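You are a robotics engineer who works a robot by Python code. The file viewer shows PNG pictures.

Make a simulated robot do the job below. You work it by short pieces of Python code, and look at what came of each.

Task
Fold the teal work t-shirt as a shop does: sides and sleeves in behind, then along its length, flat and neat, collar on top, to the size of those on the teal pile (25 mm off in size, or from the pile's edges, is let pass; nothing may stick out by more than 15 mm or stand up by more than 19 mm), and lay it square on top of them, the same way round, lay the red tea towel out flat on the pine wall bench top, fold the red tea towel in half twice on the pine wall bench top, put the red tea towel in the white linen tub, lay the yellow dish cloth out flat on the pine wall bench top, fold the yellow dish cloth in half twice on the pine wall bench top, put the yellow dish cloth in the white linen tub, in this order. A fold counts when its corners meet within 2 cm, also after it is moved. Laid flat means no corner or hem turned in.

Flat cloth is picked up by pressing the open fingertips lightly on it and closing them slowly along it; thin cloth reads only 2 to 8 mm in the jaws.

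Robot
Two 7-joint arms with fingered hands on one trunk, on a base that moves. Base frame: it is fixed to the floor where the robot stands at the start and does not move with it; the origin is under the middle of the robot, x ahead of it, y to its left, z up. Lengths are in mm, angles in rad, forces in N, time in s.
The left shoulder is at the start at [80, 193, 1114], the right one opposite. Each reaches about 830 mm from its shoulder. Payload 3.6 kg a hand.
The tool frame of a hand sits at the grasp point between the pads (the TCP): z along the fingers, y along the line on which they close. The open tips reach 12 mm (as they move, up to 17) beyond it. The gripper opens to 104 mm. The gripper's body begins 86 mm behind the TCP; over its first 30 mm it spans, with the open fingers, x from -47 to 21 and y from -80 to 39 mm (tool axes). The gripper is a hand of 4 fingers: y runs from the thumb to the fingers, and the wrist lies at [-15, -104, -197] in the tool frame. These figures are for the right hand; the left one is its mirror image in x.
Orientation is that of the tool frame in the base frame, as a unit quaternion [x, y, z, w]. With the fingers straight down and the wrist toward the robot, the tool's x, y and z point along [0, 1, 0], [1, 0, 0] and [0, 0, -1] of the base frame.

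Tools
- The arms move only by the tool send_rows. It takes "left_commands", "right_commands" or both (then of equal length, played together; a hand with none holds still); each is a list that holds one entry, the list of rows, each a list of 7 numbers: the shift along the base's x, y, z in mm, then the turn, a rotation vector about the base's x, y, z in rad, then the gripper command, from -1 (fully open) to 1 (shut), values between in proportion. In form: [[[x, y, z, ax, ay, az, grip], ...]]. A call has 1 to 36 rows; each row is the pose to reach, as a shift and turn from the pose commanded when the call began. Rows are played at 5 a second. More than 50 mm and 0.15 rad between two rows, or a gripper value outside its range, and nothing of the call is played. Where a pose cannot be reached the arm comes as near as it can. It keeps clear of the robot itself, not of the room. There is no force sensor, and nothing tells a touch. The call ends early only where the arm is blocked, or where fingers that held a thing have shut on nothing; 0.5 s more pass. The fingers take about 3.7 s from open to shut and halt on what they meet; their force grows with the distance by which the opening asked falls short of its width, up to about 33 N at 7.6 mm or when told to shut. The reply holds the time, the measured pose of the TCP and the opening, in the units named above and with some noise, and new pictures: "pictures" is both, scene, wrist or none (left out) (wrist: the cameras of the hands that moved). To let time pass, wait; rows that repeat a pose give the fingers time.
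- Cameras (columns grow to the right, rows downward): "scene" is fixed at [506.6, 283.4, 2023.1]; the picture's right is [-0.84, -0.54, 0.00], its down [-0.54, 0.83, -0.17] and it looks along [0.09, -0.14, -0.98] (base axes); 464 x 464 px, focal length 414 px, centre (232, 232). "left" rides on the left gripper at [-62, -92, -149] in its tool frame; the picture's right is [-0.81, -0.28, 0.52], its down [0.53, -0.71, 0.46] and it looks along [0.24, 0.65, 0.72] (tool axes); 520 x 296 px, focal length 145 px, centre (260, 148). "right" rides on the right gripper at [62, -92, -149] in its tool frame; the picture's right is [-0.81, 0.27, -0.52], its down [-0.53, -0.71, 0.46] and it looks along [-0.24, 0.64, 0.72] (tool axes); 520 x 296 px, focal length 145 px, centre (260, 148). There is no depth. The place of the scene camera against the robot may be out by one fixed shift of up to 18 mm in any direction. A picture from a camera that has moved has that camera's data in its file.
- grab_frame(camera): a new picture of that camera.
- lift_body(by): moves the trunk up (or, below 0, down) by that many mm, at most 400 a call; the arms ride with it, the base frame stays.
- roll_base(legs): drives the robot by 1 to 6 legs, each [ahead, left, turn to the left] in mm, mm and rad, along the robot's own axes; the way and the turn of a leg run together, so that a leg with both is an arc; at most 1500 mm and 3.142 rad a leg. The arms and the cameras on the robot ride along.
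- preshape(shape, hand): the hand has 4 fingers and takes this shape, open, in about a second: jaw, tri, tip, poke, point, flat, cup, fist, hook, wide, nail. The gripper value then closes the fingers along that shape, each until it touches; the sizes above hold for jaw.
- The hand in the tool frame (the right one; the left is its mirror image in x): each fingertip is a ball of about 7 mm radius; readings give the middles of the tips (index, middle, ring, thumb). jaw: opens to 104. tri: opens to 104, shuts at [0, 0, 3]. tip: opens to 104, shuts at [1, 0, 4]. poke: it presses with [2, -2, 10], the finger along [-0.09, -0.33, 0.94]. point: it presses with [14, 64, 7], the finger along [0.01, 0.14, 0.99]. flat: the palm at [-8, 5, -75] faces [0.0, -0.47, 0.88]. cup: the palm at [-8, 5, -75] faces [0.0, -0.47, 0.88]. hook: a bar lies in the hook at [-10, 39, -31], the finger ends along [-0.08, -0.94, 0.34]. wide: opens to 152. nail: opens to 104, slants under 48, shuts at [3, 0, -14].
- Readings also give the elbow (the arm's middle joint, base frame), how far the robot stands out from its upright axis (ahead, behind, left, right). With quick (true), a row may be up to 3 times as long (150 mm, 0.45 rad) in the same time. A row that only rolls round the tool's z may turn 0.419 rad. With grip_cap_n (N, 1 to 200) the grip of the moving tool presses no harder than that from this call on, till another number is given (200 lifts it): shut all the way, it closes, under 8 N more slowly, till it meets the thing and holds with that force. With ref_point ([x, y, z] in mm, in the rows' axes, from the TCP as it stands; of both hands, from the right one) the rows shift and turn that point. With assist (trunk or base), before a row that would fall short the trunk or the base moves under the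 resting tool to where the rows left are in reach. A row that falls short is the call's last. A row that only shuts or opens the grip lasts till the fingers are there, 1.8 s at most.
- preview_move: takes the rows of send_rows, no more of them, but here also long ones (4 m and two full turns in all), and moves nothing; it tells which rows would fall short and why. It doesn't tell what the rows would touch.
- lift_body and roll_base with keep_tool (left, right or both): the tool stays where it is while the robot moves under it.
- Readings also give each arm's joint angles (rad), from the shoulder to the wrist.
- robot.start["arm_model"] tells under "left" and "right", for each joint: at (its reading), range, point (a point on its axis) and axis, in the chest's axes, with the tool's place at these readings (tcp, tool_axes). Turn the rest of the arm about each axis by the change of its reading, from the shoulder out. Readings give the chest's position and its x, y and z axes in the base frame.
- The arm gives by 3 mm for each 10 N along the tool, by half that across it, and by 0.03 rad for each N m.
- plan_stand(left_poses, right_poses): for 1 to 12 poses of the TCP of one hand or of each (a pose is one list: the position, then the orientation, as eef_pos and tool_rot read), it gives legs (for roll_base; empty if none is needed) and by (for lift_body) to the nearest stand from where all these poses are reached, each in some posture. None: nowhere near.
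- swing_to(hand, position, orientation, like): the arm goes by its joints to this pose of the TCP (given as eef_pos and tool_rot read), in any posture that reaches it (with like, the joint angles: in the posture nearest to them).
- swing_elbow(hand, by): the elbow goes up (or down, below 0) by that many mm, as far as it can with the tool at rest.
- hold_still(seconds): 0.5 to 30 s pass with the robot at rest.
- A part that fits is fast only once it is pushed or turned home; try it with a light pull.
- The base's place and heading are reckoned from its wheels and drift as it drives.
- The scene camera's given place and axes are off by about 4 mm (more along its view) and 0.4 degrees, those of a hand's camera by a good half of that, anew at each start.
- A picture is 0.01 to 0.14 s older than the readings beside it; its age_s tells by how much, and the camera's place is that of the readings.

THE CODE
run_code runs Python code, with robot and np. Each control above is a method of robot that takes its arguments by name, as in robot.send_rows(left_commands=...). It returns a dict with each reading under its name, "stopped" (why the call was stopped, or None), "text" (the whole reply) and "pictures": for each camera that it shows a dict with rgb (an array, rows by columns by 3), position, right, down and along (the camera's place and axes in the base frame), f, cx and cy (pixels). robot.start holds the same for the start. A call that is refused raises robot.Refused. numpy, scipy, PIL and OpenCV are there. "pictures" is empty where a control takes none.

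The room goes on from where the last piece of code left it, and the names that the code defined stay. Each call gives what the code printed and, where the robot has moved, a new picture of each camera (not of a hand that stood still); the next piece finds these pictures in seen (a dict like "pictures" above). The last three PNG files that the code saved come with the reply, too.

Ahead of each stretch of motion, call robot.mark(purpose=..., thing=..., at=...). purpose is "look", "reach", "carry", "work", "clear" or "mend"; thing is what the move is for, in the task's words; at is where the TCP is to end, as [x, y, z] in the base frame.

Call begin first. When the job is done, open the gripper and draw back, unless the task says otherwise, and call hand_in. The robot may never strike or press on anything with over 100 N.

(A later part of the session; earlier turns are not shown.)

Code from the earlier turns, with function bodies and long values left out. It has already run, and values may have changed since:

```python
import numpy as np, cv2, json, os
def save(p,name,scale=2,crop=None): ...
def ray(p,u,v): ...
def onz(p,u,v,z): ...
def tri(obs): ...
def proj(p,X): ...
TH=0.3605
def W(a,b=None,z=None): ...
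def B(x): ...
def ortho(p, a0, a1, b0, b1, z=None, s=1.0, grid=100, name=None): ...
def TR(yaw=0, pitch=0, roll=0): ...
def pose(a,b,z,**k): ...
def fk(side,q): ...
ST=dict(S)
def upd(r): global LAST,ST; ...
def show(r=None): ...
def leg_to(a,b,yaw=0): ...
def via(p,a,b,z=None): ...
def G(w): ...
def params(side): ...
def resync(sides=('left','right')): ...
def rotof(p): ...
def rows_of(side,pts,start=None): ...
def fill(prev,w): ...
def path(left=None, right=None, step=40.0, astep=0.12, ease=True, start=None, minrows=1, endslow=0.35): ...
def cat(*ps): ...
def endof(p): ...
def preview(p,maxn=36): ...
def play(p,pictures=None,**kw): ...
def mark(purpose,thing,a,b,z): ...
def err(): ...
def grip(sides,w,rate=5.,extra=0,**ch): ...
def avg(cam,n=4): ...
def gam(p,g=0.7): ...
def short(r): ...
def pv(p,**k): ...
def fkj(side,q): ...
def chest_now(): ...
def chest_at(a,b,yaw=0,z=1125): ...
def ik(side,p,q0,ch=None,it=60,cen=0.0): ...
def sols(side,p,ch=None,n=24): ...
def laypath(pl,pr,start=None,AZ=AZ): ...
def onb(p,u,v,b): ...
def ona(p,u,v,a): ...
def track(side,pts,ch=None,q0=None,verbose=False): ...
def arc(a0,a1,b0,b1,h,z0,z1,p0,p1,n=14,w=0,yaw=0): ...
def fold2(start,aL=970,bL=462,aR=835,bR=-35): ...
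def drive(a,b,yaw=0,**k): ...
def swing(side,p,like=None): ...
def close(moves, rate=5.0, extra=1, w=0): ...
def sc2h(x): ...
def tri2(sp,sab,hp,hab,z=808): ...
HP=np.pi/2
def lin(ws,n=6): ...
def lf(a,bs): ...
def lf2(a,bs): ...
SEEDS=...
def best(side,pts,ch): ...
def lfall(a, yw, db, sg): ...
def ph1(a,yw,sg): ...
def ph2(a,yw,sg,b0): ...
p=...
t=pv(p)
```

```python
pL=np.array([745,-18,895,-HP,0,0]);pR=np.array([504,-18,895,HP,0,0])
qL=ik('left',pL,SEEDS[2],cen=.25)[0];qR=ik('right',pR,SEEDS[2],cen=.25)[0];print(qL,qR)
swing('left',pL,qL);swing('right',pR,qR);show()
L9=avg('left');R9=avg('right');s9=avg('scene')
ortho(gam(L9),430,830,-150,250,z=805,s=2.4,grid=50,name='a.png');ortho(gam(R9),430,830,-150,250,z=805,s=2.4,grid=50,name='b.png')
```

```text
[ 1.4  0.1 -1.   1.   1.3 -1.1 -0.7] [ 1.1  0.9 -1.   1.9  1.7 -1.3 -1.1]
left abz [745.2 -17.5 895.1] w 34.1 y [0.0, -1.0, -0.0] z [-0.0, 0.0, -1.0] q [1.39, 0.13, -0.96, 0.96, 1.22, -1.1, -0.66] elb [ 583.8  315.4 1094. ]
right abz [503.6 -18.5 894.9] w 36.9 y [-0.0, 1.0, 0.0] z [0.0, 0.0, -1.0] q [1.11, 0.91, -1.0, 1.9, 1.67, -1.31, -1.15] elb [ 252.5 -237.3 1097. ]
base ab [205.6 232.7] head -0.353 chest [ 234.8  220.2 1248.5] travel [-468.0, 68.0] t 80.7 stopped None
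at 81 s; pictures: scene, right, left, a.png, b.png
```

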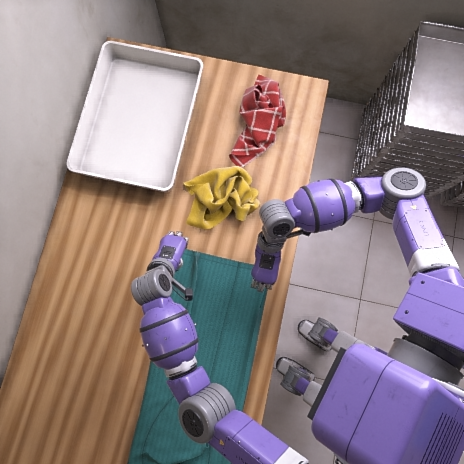

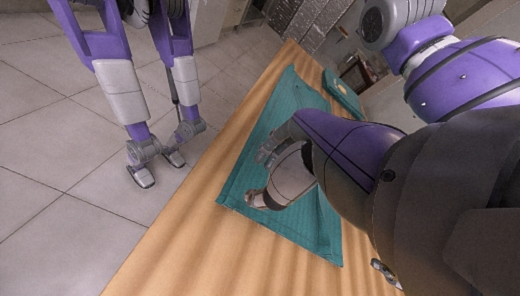

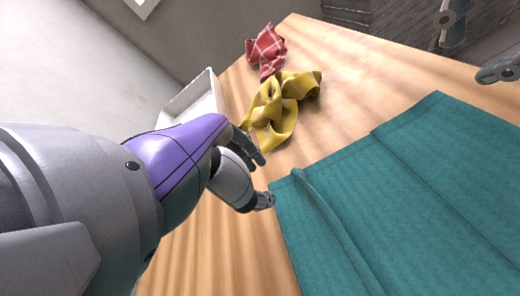

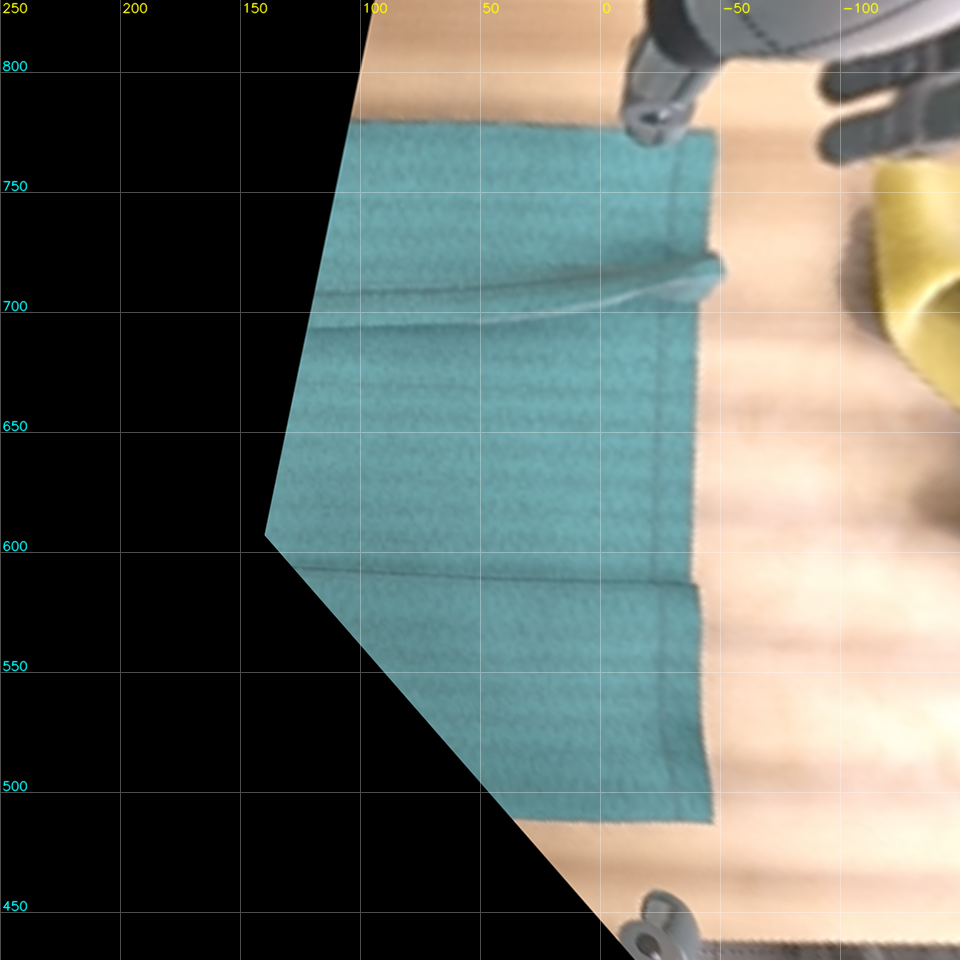

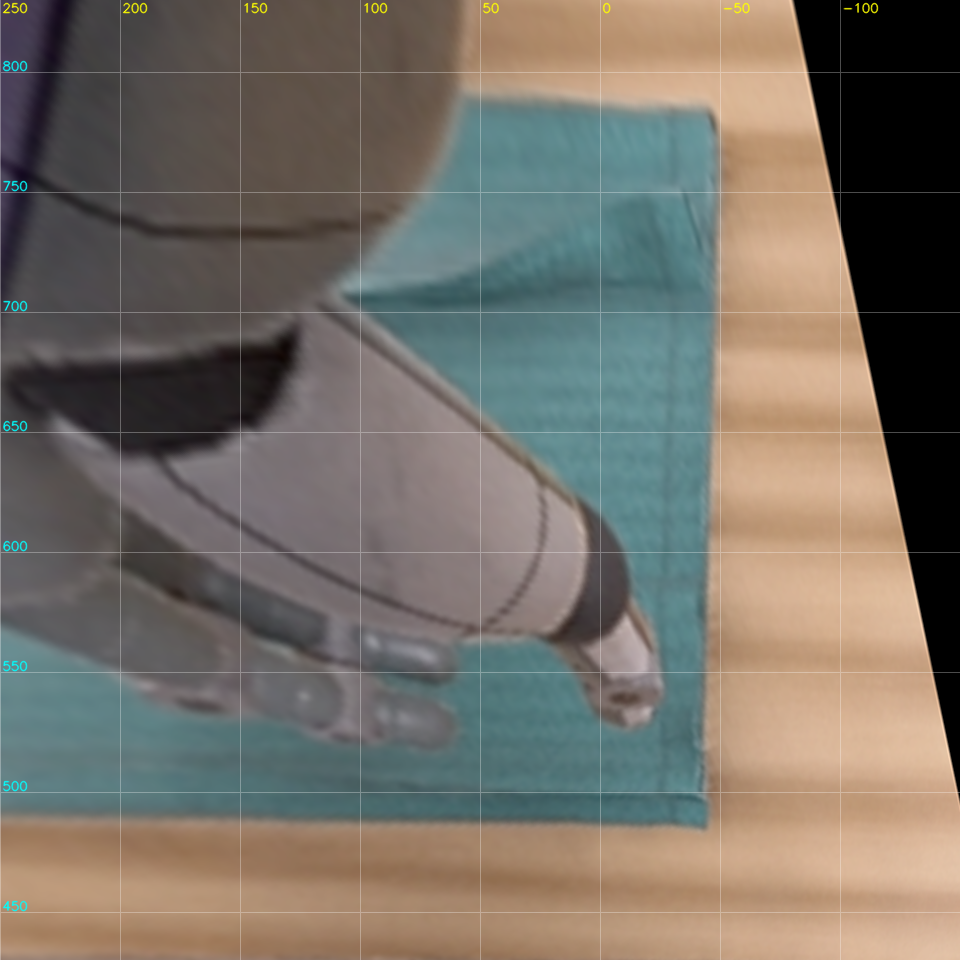

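```python
mark('mend','teal work t-shirt',672,-8,819)
p=path(left=[(748,-10,850),(745,-9,821),(725,-8,819.5),(672,-8,818.5),(668,-8,835),(700,-14,858),(748,-18,850)],step=18)
t=pv(p);print(t)
if 'every row' in t:
    r=play(p,pictures='wrist');err()
    L9=avg('left');R9=avg('right')
    ortho(gam(L9),430,830,-150,250,z=805,s=2.4,grid=50,name='a.png');ortho(gam(R9),430,830,-150,250,z=805,s=2.4,grid=50,name='b.png')
```

```text
16 rows: every row is in reach
left cmd [748. -18. 850.] [-1.57, 0.0, 0.0] err [-0.6 -0.2  0.4] [-0.001, -0.002, 0.0] w 35.6 tips [[-5.7, 25.1, 3.9], [11.3, 25.3, 3.7], [28.0, 26.1, -0.9], [0.0, -25.9, 2.5]]
right cmd [504. -18. 895.] [1.57, 0.0, 0.0] err [-0.5 -0.6  0.1] [0.001, 0.002, -0.0] w 36.9 tips [[5.5, 24.9, 4.1], [-9.9, 24.7, 2.9], [-26.4, 26.0, 1.7], [0.1, -26.0, 2.6]]
at 84 s; pictures: scene, left, a.png, b.png
```

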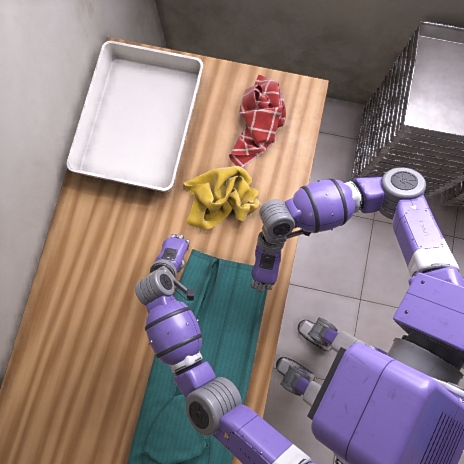

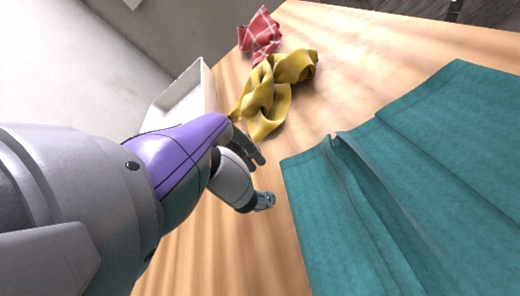

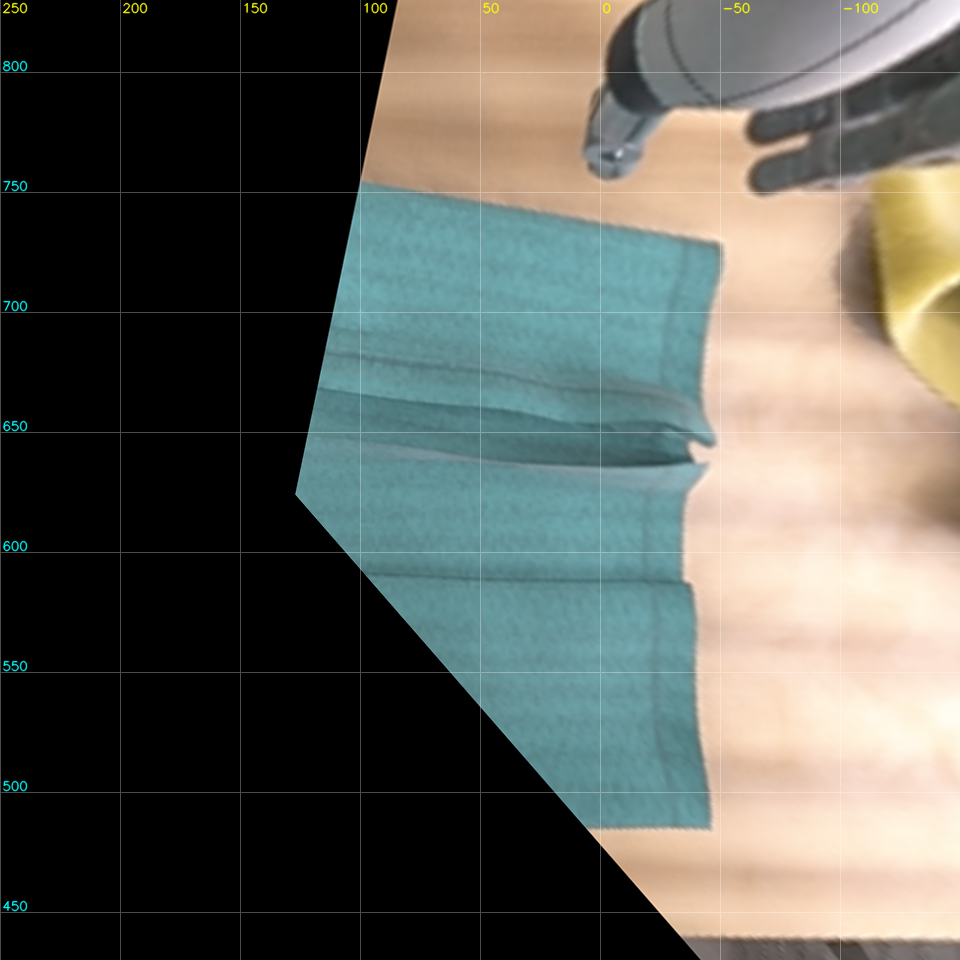

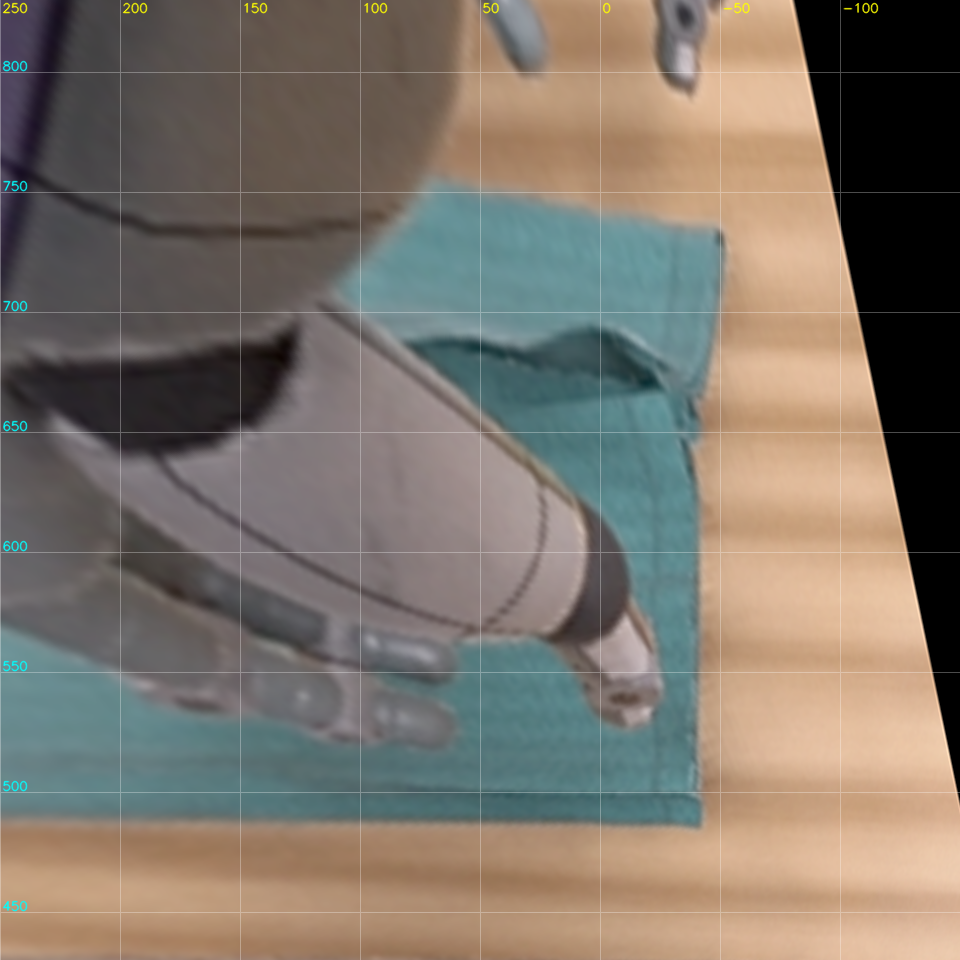

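```python
mark('mend','teal work t-shirt',751,-18,813)
p=path(left=[(710,-20,842),(704,-20,813,-HP,.015)],right=[(506,-16,845),(506,-16,813,HP,.015)],step=22)
p=cat(p,path(left=[(752,-18,813)],right=[(506,-16,813)],step=12,start=endof(p)))
t=pv(p);print(t)
if 'every row' in t:
    r=play(p,pictures='wrist');err()
    L9=avg('left');R9=avg('right');s9=avg('scene')
    ortho(gam(L9),430,830,-150,250,z=805,s=2.4,grid=50,name='a.png');ortho(gam(R9),430,830,-150,250,z=805,s=2.4,grid=50,name='b.png');ortho(gam(s9),450,850,-100,600,z=806,s=1.8,grid=50,name='c.png')
```

```text
12 rows: every row is in reach
left cmd [752. -18. 813.] [-1.57, 0.01, 0.0] err [-1.1 -1.1  3.2] [0.001, 0.002, -0.005] w 36.1 tips [[-5.7, 25.1, 3.9], [11.3, 25.3, 3.7], [28.0, 26.1, -0.9], [-0.8, -26.2, 3.3]]
right cmd [506. -16. 813.] [1.57, 0.01, 0.0] err [-0.6  0.3  2.2] [0.001, 0.001, -0.001] w 35.9 tips [[5.5, 24.9, 4.1], [-9.9, 24.7, 2.9], [-26.4, 26.0, 1.7], [0.1, -26.0, 2.6]]
at 87 s; pictures: scene, right, left, a.png, b.png, c.png
```

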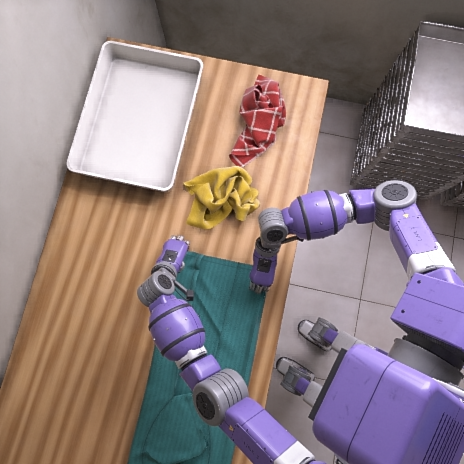

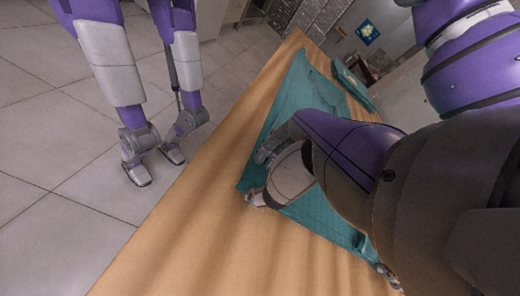

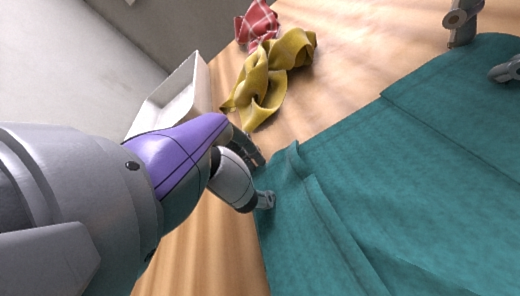

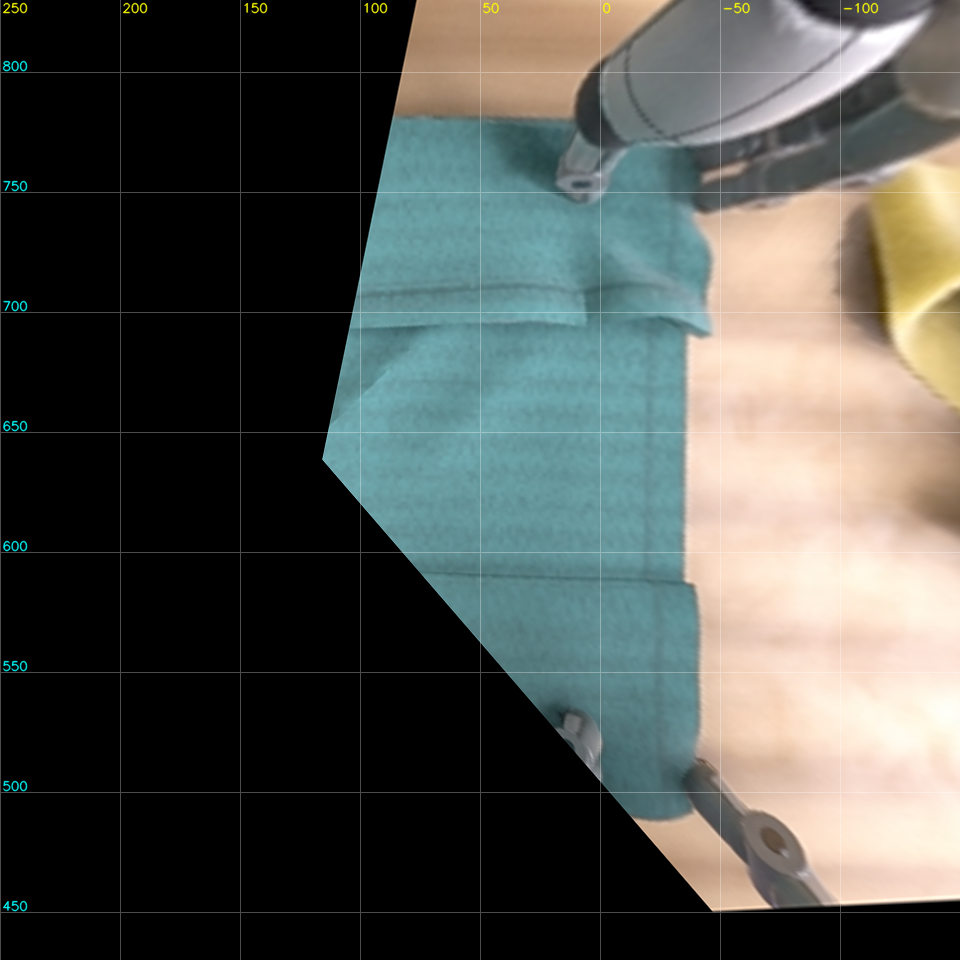

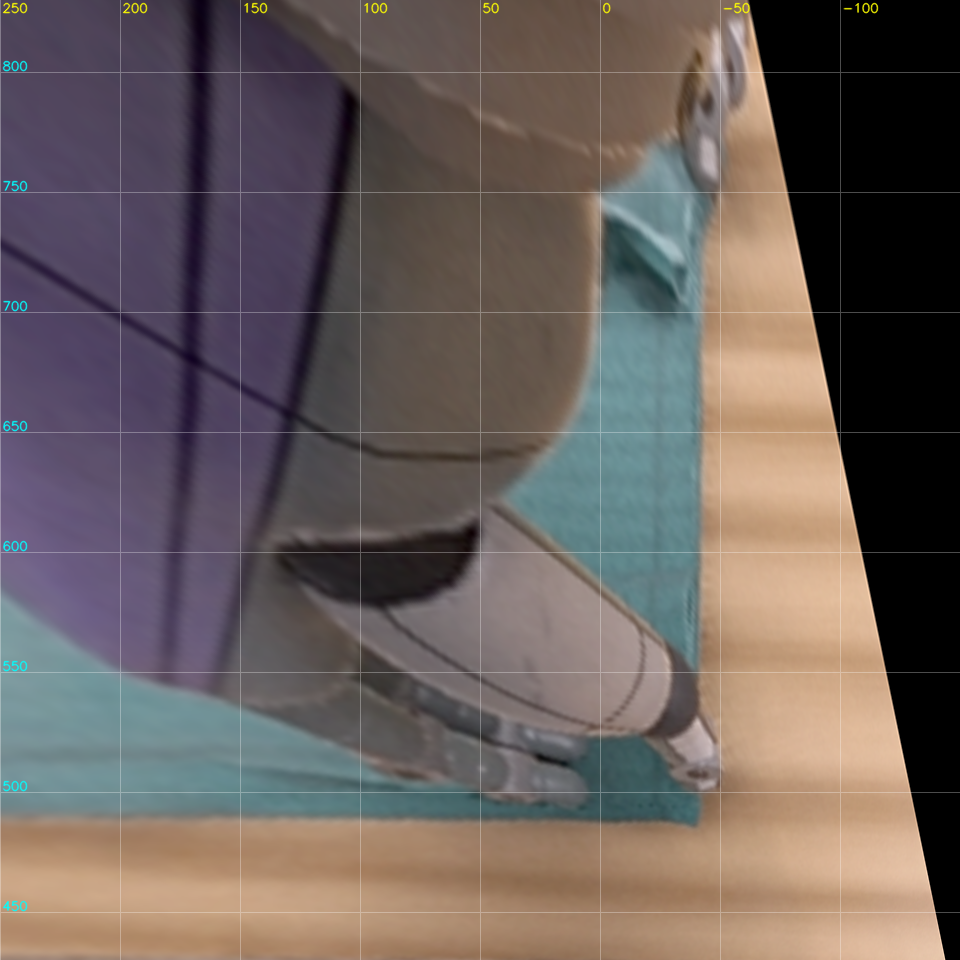

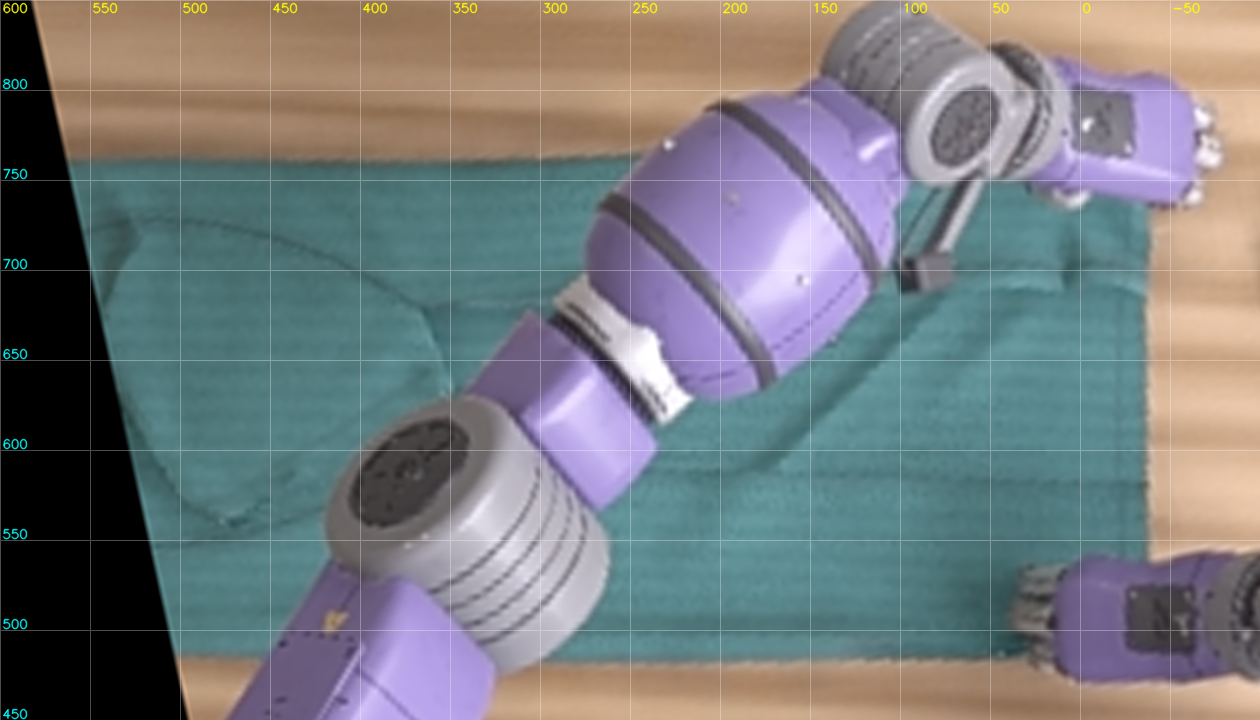

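```python
mark('work','teal work t-shirt',752,190,1005)
r=play(close({'left':dict(b=-4,z=813.5,a=751),'right':dict(b=-2,z=813)}),grip_cap_n=20);err()
p=path(left=[(751,2,835,-HP,.03),(750,30,868,-HP,.08)],right=[(506,4,835,HP,0),(506,30,868,HP,-.03)],step=18)
r=play(p,pictures='wrist');err()
save(gam(avg('left')),'a.png',2.5);save(gam(avg('right')),'b.png',2.5)
```

```text
left cmd [751.   -4.  813.5] [-1.57, 0.01, 0.0] err [ 0.4 -0.9  2.3] [0.001, 0.005, 0.0] w 9.6 tips [[-5.7, 12.8, 4.3], [10.5, 10.4, 3.0], [28.0, 7.3, 0.3], [-2.1, -2.0, -1.6]]
right cmd [506.  -2. 813.] [1.57, 0.01, 0.0] err [ 0.2 -0.3  2.2] [0.001, -0.001, -0.003] w 11.2 tips [[6.6, 13.3, 4.9], [-11.2, 12.9, 3.6], [-27.0, 9.7, 0.9], [2.6, -3.0, -1.0]]
left cmd [750.  30. 868.] [-1.57, 0.08, 0.0] err [0.1 0.2 0.5] [0.002, -0.004, 0.002] w 5.2 tips [[-5.7, 12.8, 4.3], [10.9, 10.0, 3.7], [28.8, 4.2, 0.1], [-2.0, -1.6, -0.9]]
right cmd [506.  30. 868.] [1.57, -0.03, 0.0] err [-0.3  0.   0.2] [0.002, 0.001, -0.001] w 9.9 tips [[6.6, 13.3, 4.9], [-11.9, 12.6, 3.8], [-26.7, 8.1, 0.3], [2.0, -2.1, -0.5]]
at 92 s; pictures: scene, right, left, a.png, b.png
```

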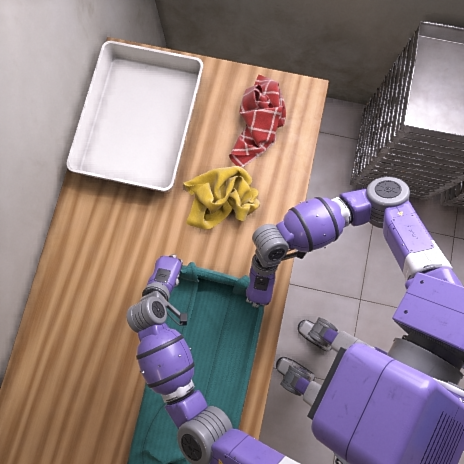

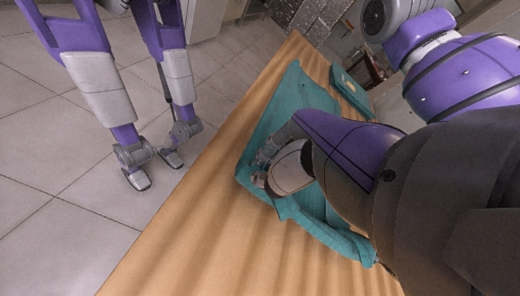

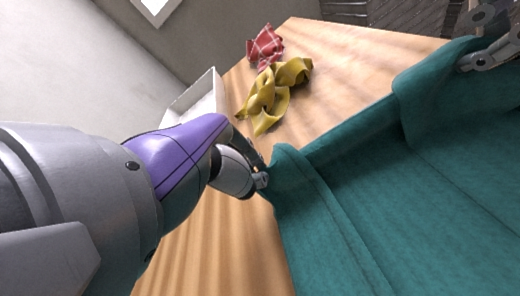

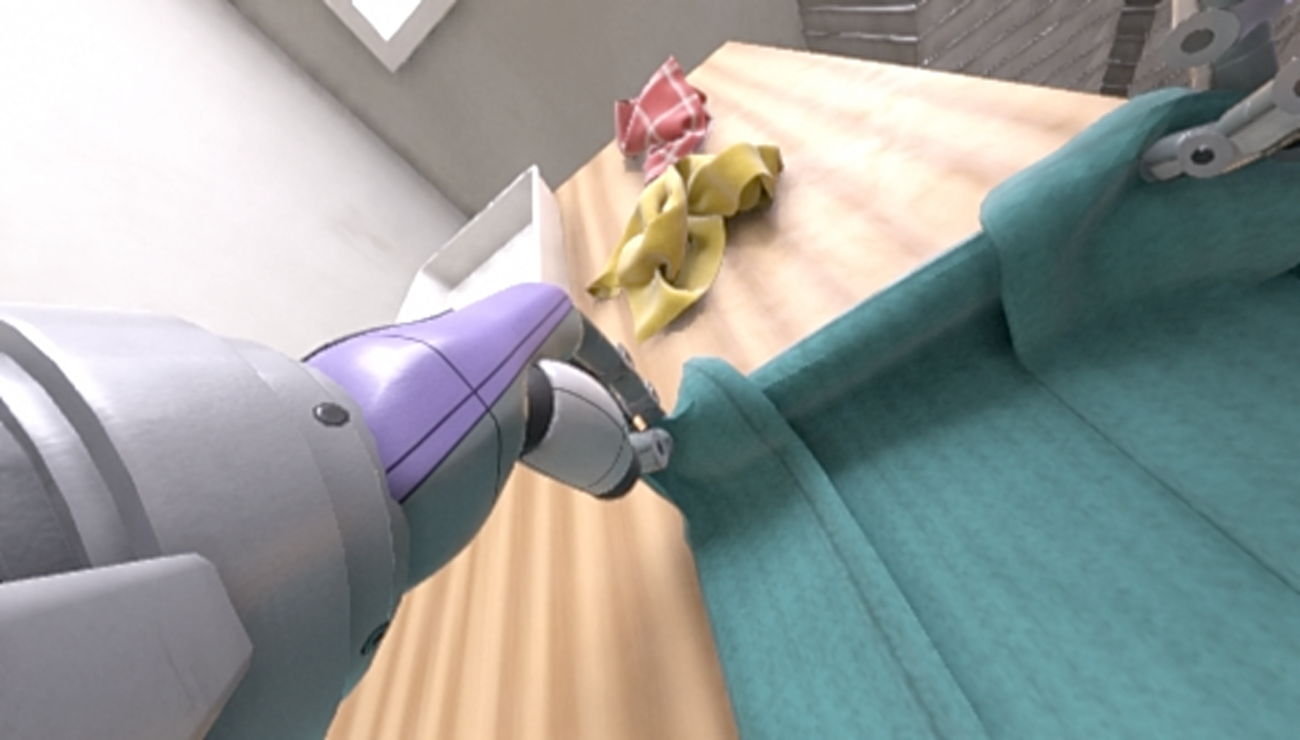

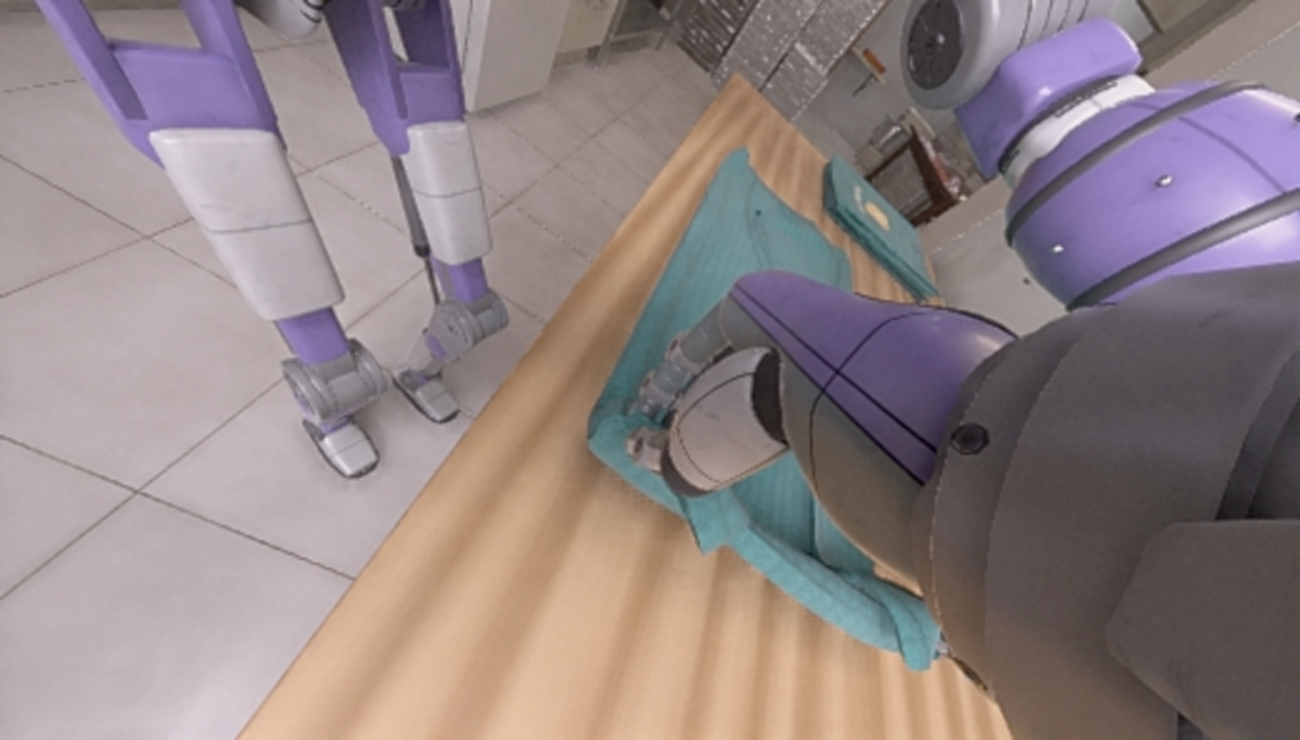

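```python
p=path(left=[(751,110,945,-HP,.15),(752,200,1012,-HP,.25)],right=[(506,110,945,HP,-.05),(507,200,1012,HP,-.08)],step=32)
t=pv(p);print(t)
if 'every row' in t:
    r=play(p);err()
    x,y,h=ST['robot x, y, heading'];ab=B([x,y,0])
    mark('work','teal work t-shirt',752,555,830)
    r=drive(ab[0],ab[1]+205,h-TH);show()
    s=avg('scene');ortho(gam(s),450,850,-100,600,z=806,s=1.8,grid=50,name='a.png')
    save(gam(avg('left')),'b.png',2.5);save(gam(avg('right')),'c.png',2.5)
```

```text
9 rows: every row is in reach
left cmd [ 752.  200. 1012.] [-1.57, 0.25, 0.0] err [ 0.4  0.7 -0.1] [0.0, 0.003, 0.001] w 4.9 tips [[-5.1, 12.6, 4.0], [10.9, 10.0, 3.7], [28.8, 4.2, 0.1], [-2.0, -1.6, -0.9]]
right cmd [ 507.  200. 1012.] [1.57, -0.08, 0.0] err [ 0.   0.5 -0.3] [0.002, 0.001, 0.0] w 9.9 tips [[6.6, 13.3, 4.9], [-11.9, 12.6, 3.8], [-26.7, 8.1, 0.3], [2.1, -2.5, 0.0]]
left abz [ 754.6  394.5 1011.9] w 4.9 y [-0.01, -0.97, 0.25] z [-0.0, -0.25, -0.97] q [1.15, 0.82, -0.61, 1.62, 1.66, -1.21, -0.76] elb [ 565.2  733.8 1100. ]
right abz [ 509.7  396.6 1011.6] w 9.9 y [0.01, 1.0, -0.08] z [0.0, -0.08, -1.0] q [1.4, 0.32, -1.13, 2.12, 1.41, -1.48, -0.29] elb [ 411.9   69.2 1098. ]
base ab [209.8 427.7] head -0.363 chest [ 237.4  418.9 1248.6] travel [-468.0, 68.0] t 96.2 stopped None
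at 97 s; pictures: scene, right, left, a.png, b.png, c.png
```

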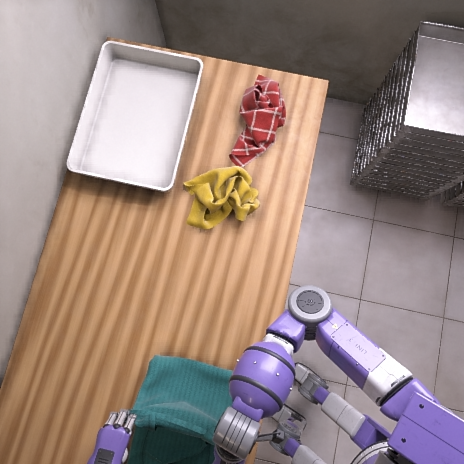

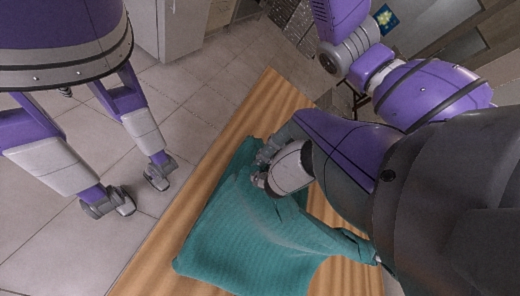

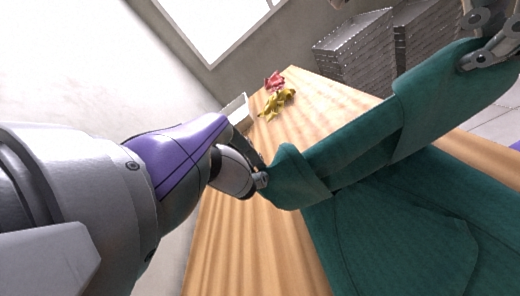

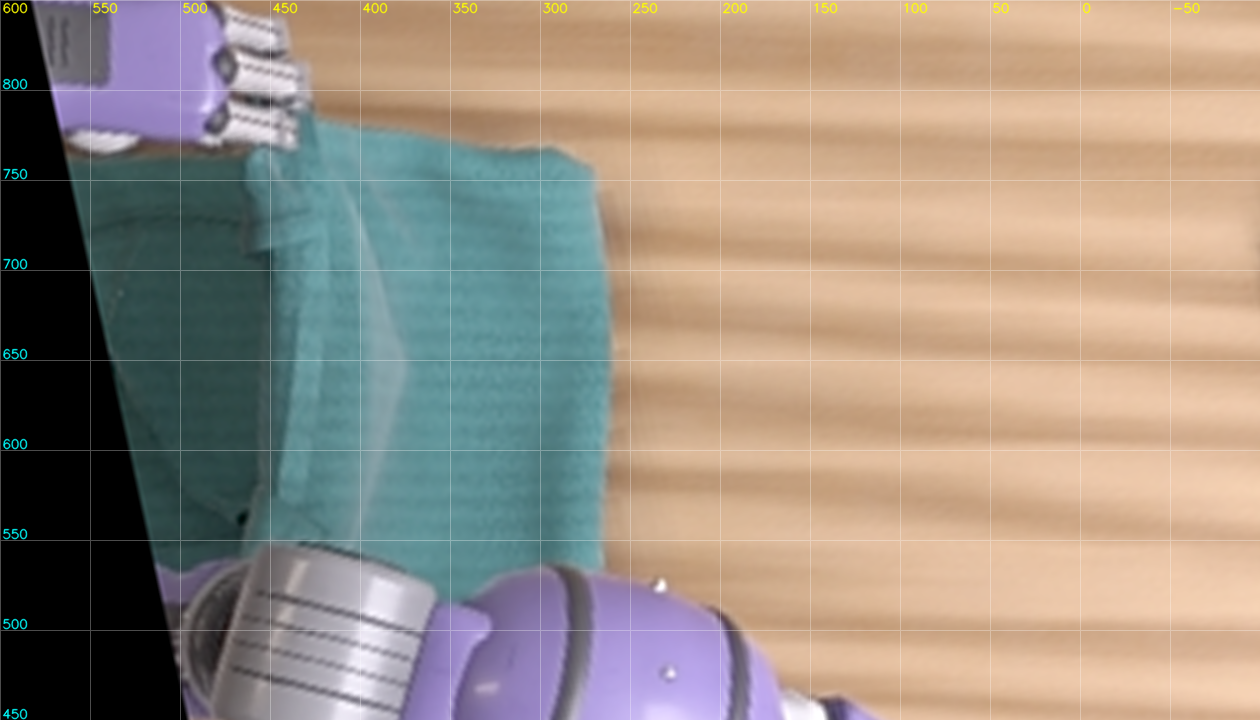

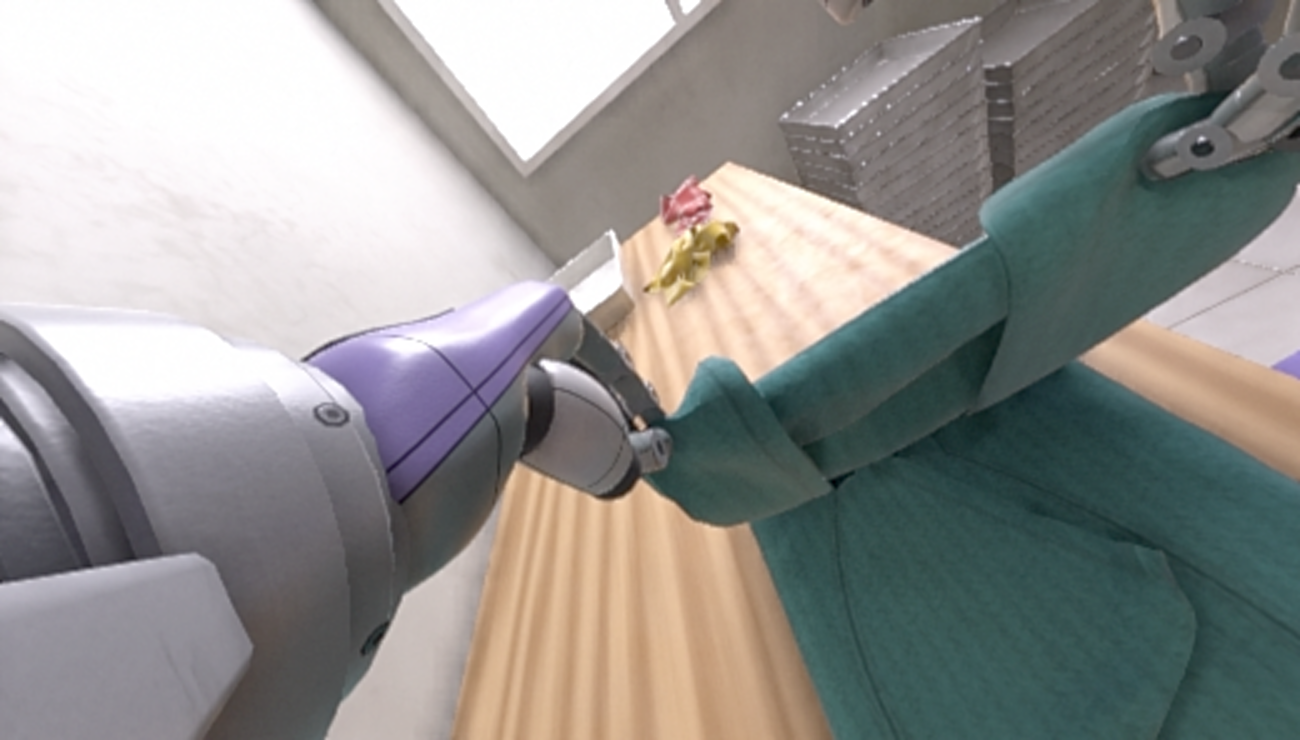

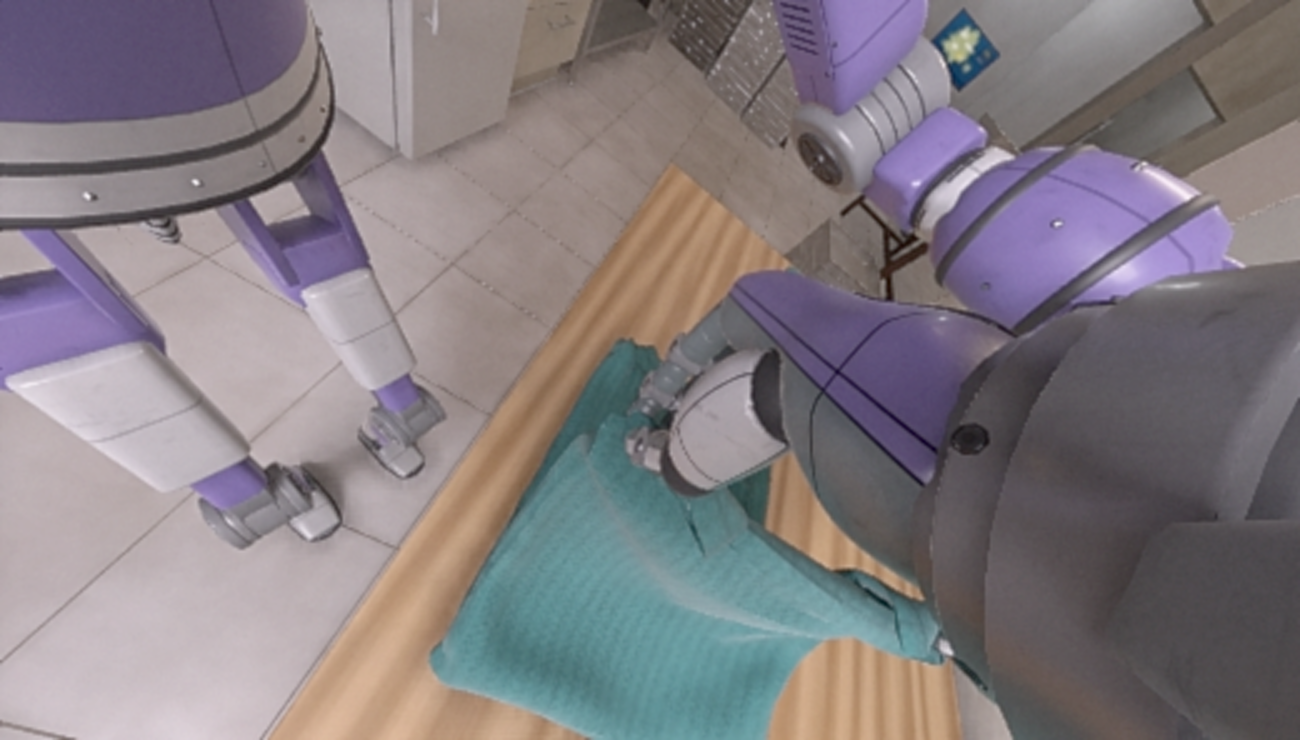

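```python
La=avg('left');Ra=avg('right')
ortho(gam(La),400,850,150,700,z=806,s=2,grid=50,name='a.png');ortho(gam(Ra),400,850,150,700,z=806,s=2,grid=50,name='b.png')
```

```text
at 97 s; pictures: a.png, b.png
```

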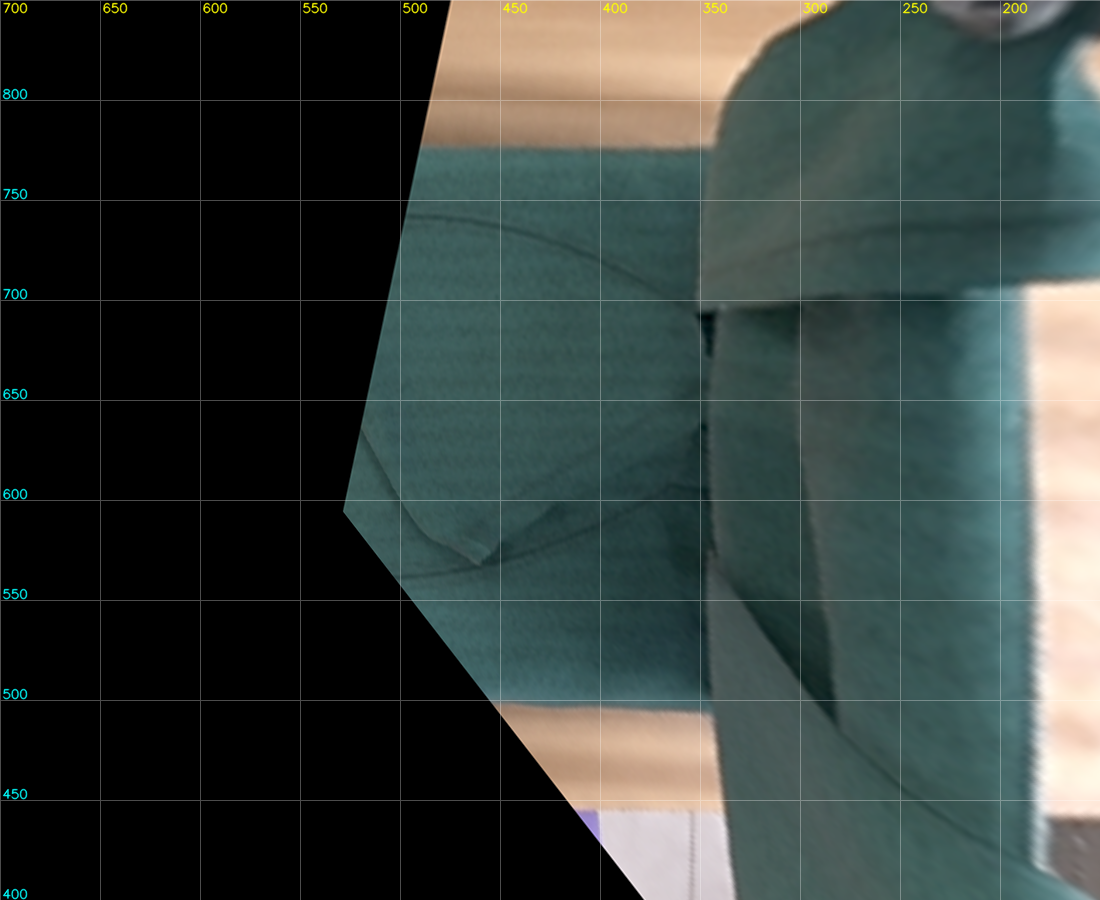

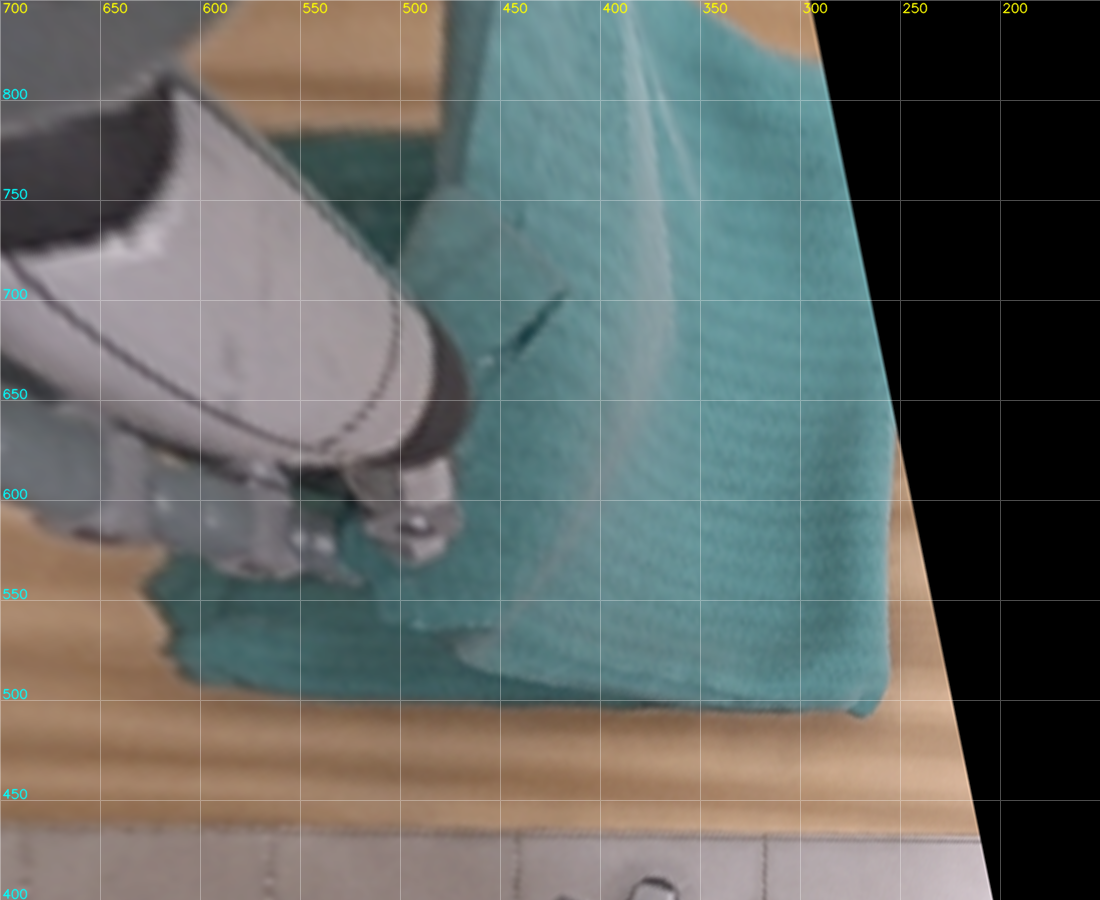

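```python
p=path(left=[(757,470,955,-HP,.35),(758,525,885,-HP,.45),(758,548,838,-HP,.5)],right=[(512,470,955,HP,-.15),(513,525,885,HP,-.25),(513,548,838,HP,-.3)],step=26)
t=pv(p);print(t)
if 'every row' in t:
    r=play(p,pictures='wrist');err();show()
    La=avg('left');Ra=avg('right');s=avg('scene')
    ortho(gam(s),450,850,100,600,z=812,s=2,grid=50,name='a.png');save(gam(La),'b.png',2.5);save(gam(Ra),'c.png',2.5)
```

```text
11 rows: every row is in reach
left cmd [758. 548. 838.] [-1.57, 0.5, 0.0] err [-0.   1.3  0.3] [-0.002, -0.003, 0.002] w 4.9 tips [[-5.1, 12.6, 4.0], [10.9, 10.0, 3.7], [28.8, 4.2, 0.1], [-2.0, -1.6, -0.9]]
right cmd [513. 548. 838.] [1.57, -0.3, -0.0] err [-0.2  1.5  0.2] [0.002, 0.002, 0.004] w 8.3 tips [[6.6, 13.3, 4.9], [-10.7, 12.1, 4.7], [-26.7, 8.1, 0.3], [2.1, -2.5, 0.0]]
left abz [758.  549.3 838.3] w 4.9 y [-0.0, -0.88, 0.48] z [0.0, -0.48, -0.88] q [0.72, 0.81, -0.33, 1.05, 2.07, -1.31, -1.71] elb [ 497.3  763.7 1044. ]
right abz [512.8 549.5 838.2] w 8.3 y [-0.0, 0.96, -0.29] z [-0.0, -0.29, -0.96] q [1.26, -0.19, -1.59, 1.52, 1.0, -1.3, -0.25] elb [ 439.1  232.  1055. ]
base ab [209.9 428.1] head -0.363 chest [ 237.3  420.5 1249. ] travel [-468.0, 68.0] t 99.4 stopped None
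at 100 s; pictures: scene, right, left, a.png, b.png, c.png
```

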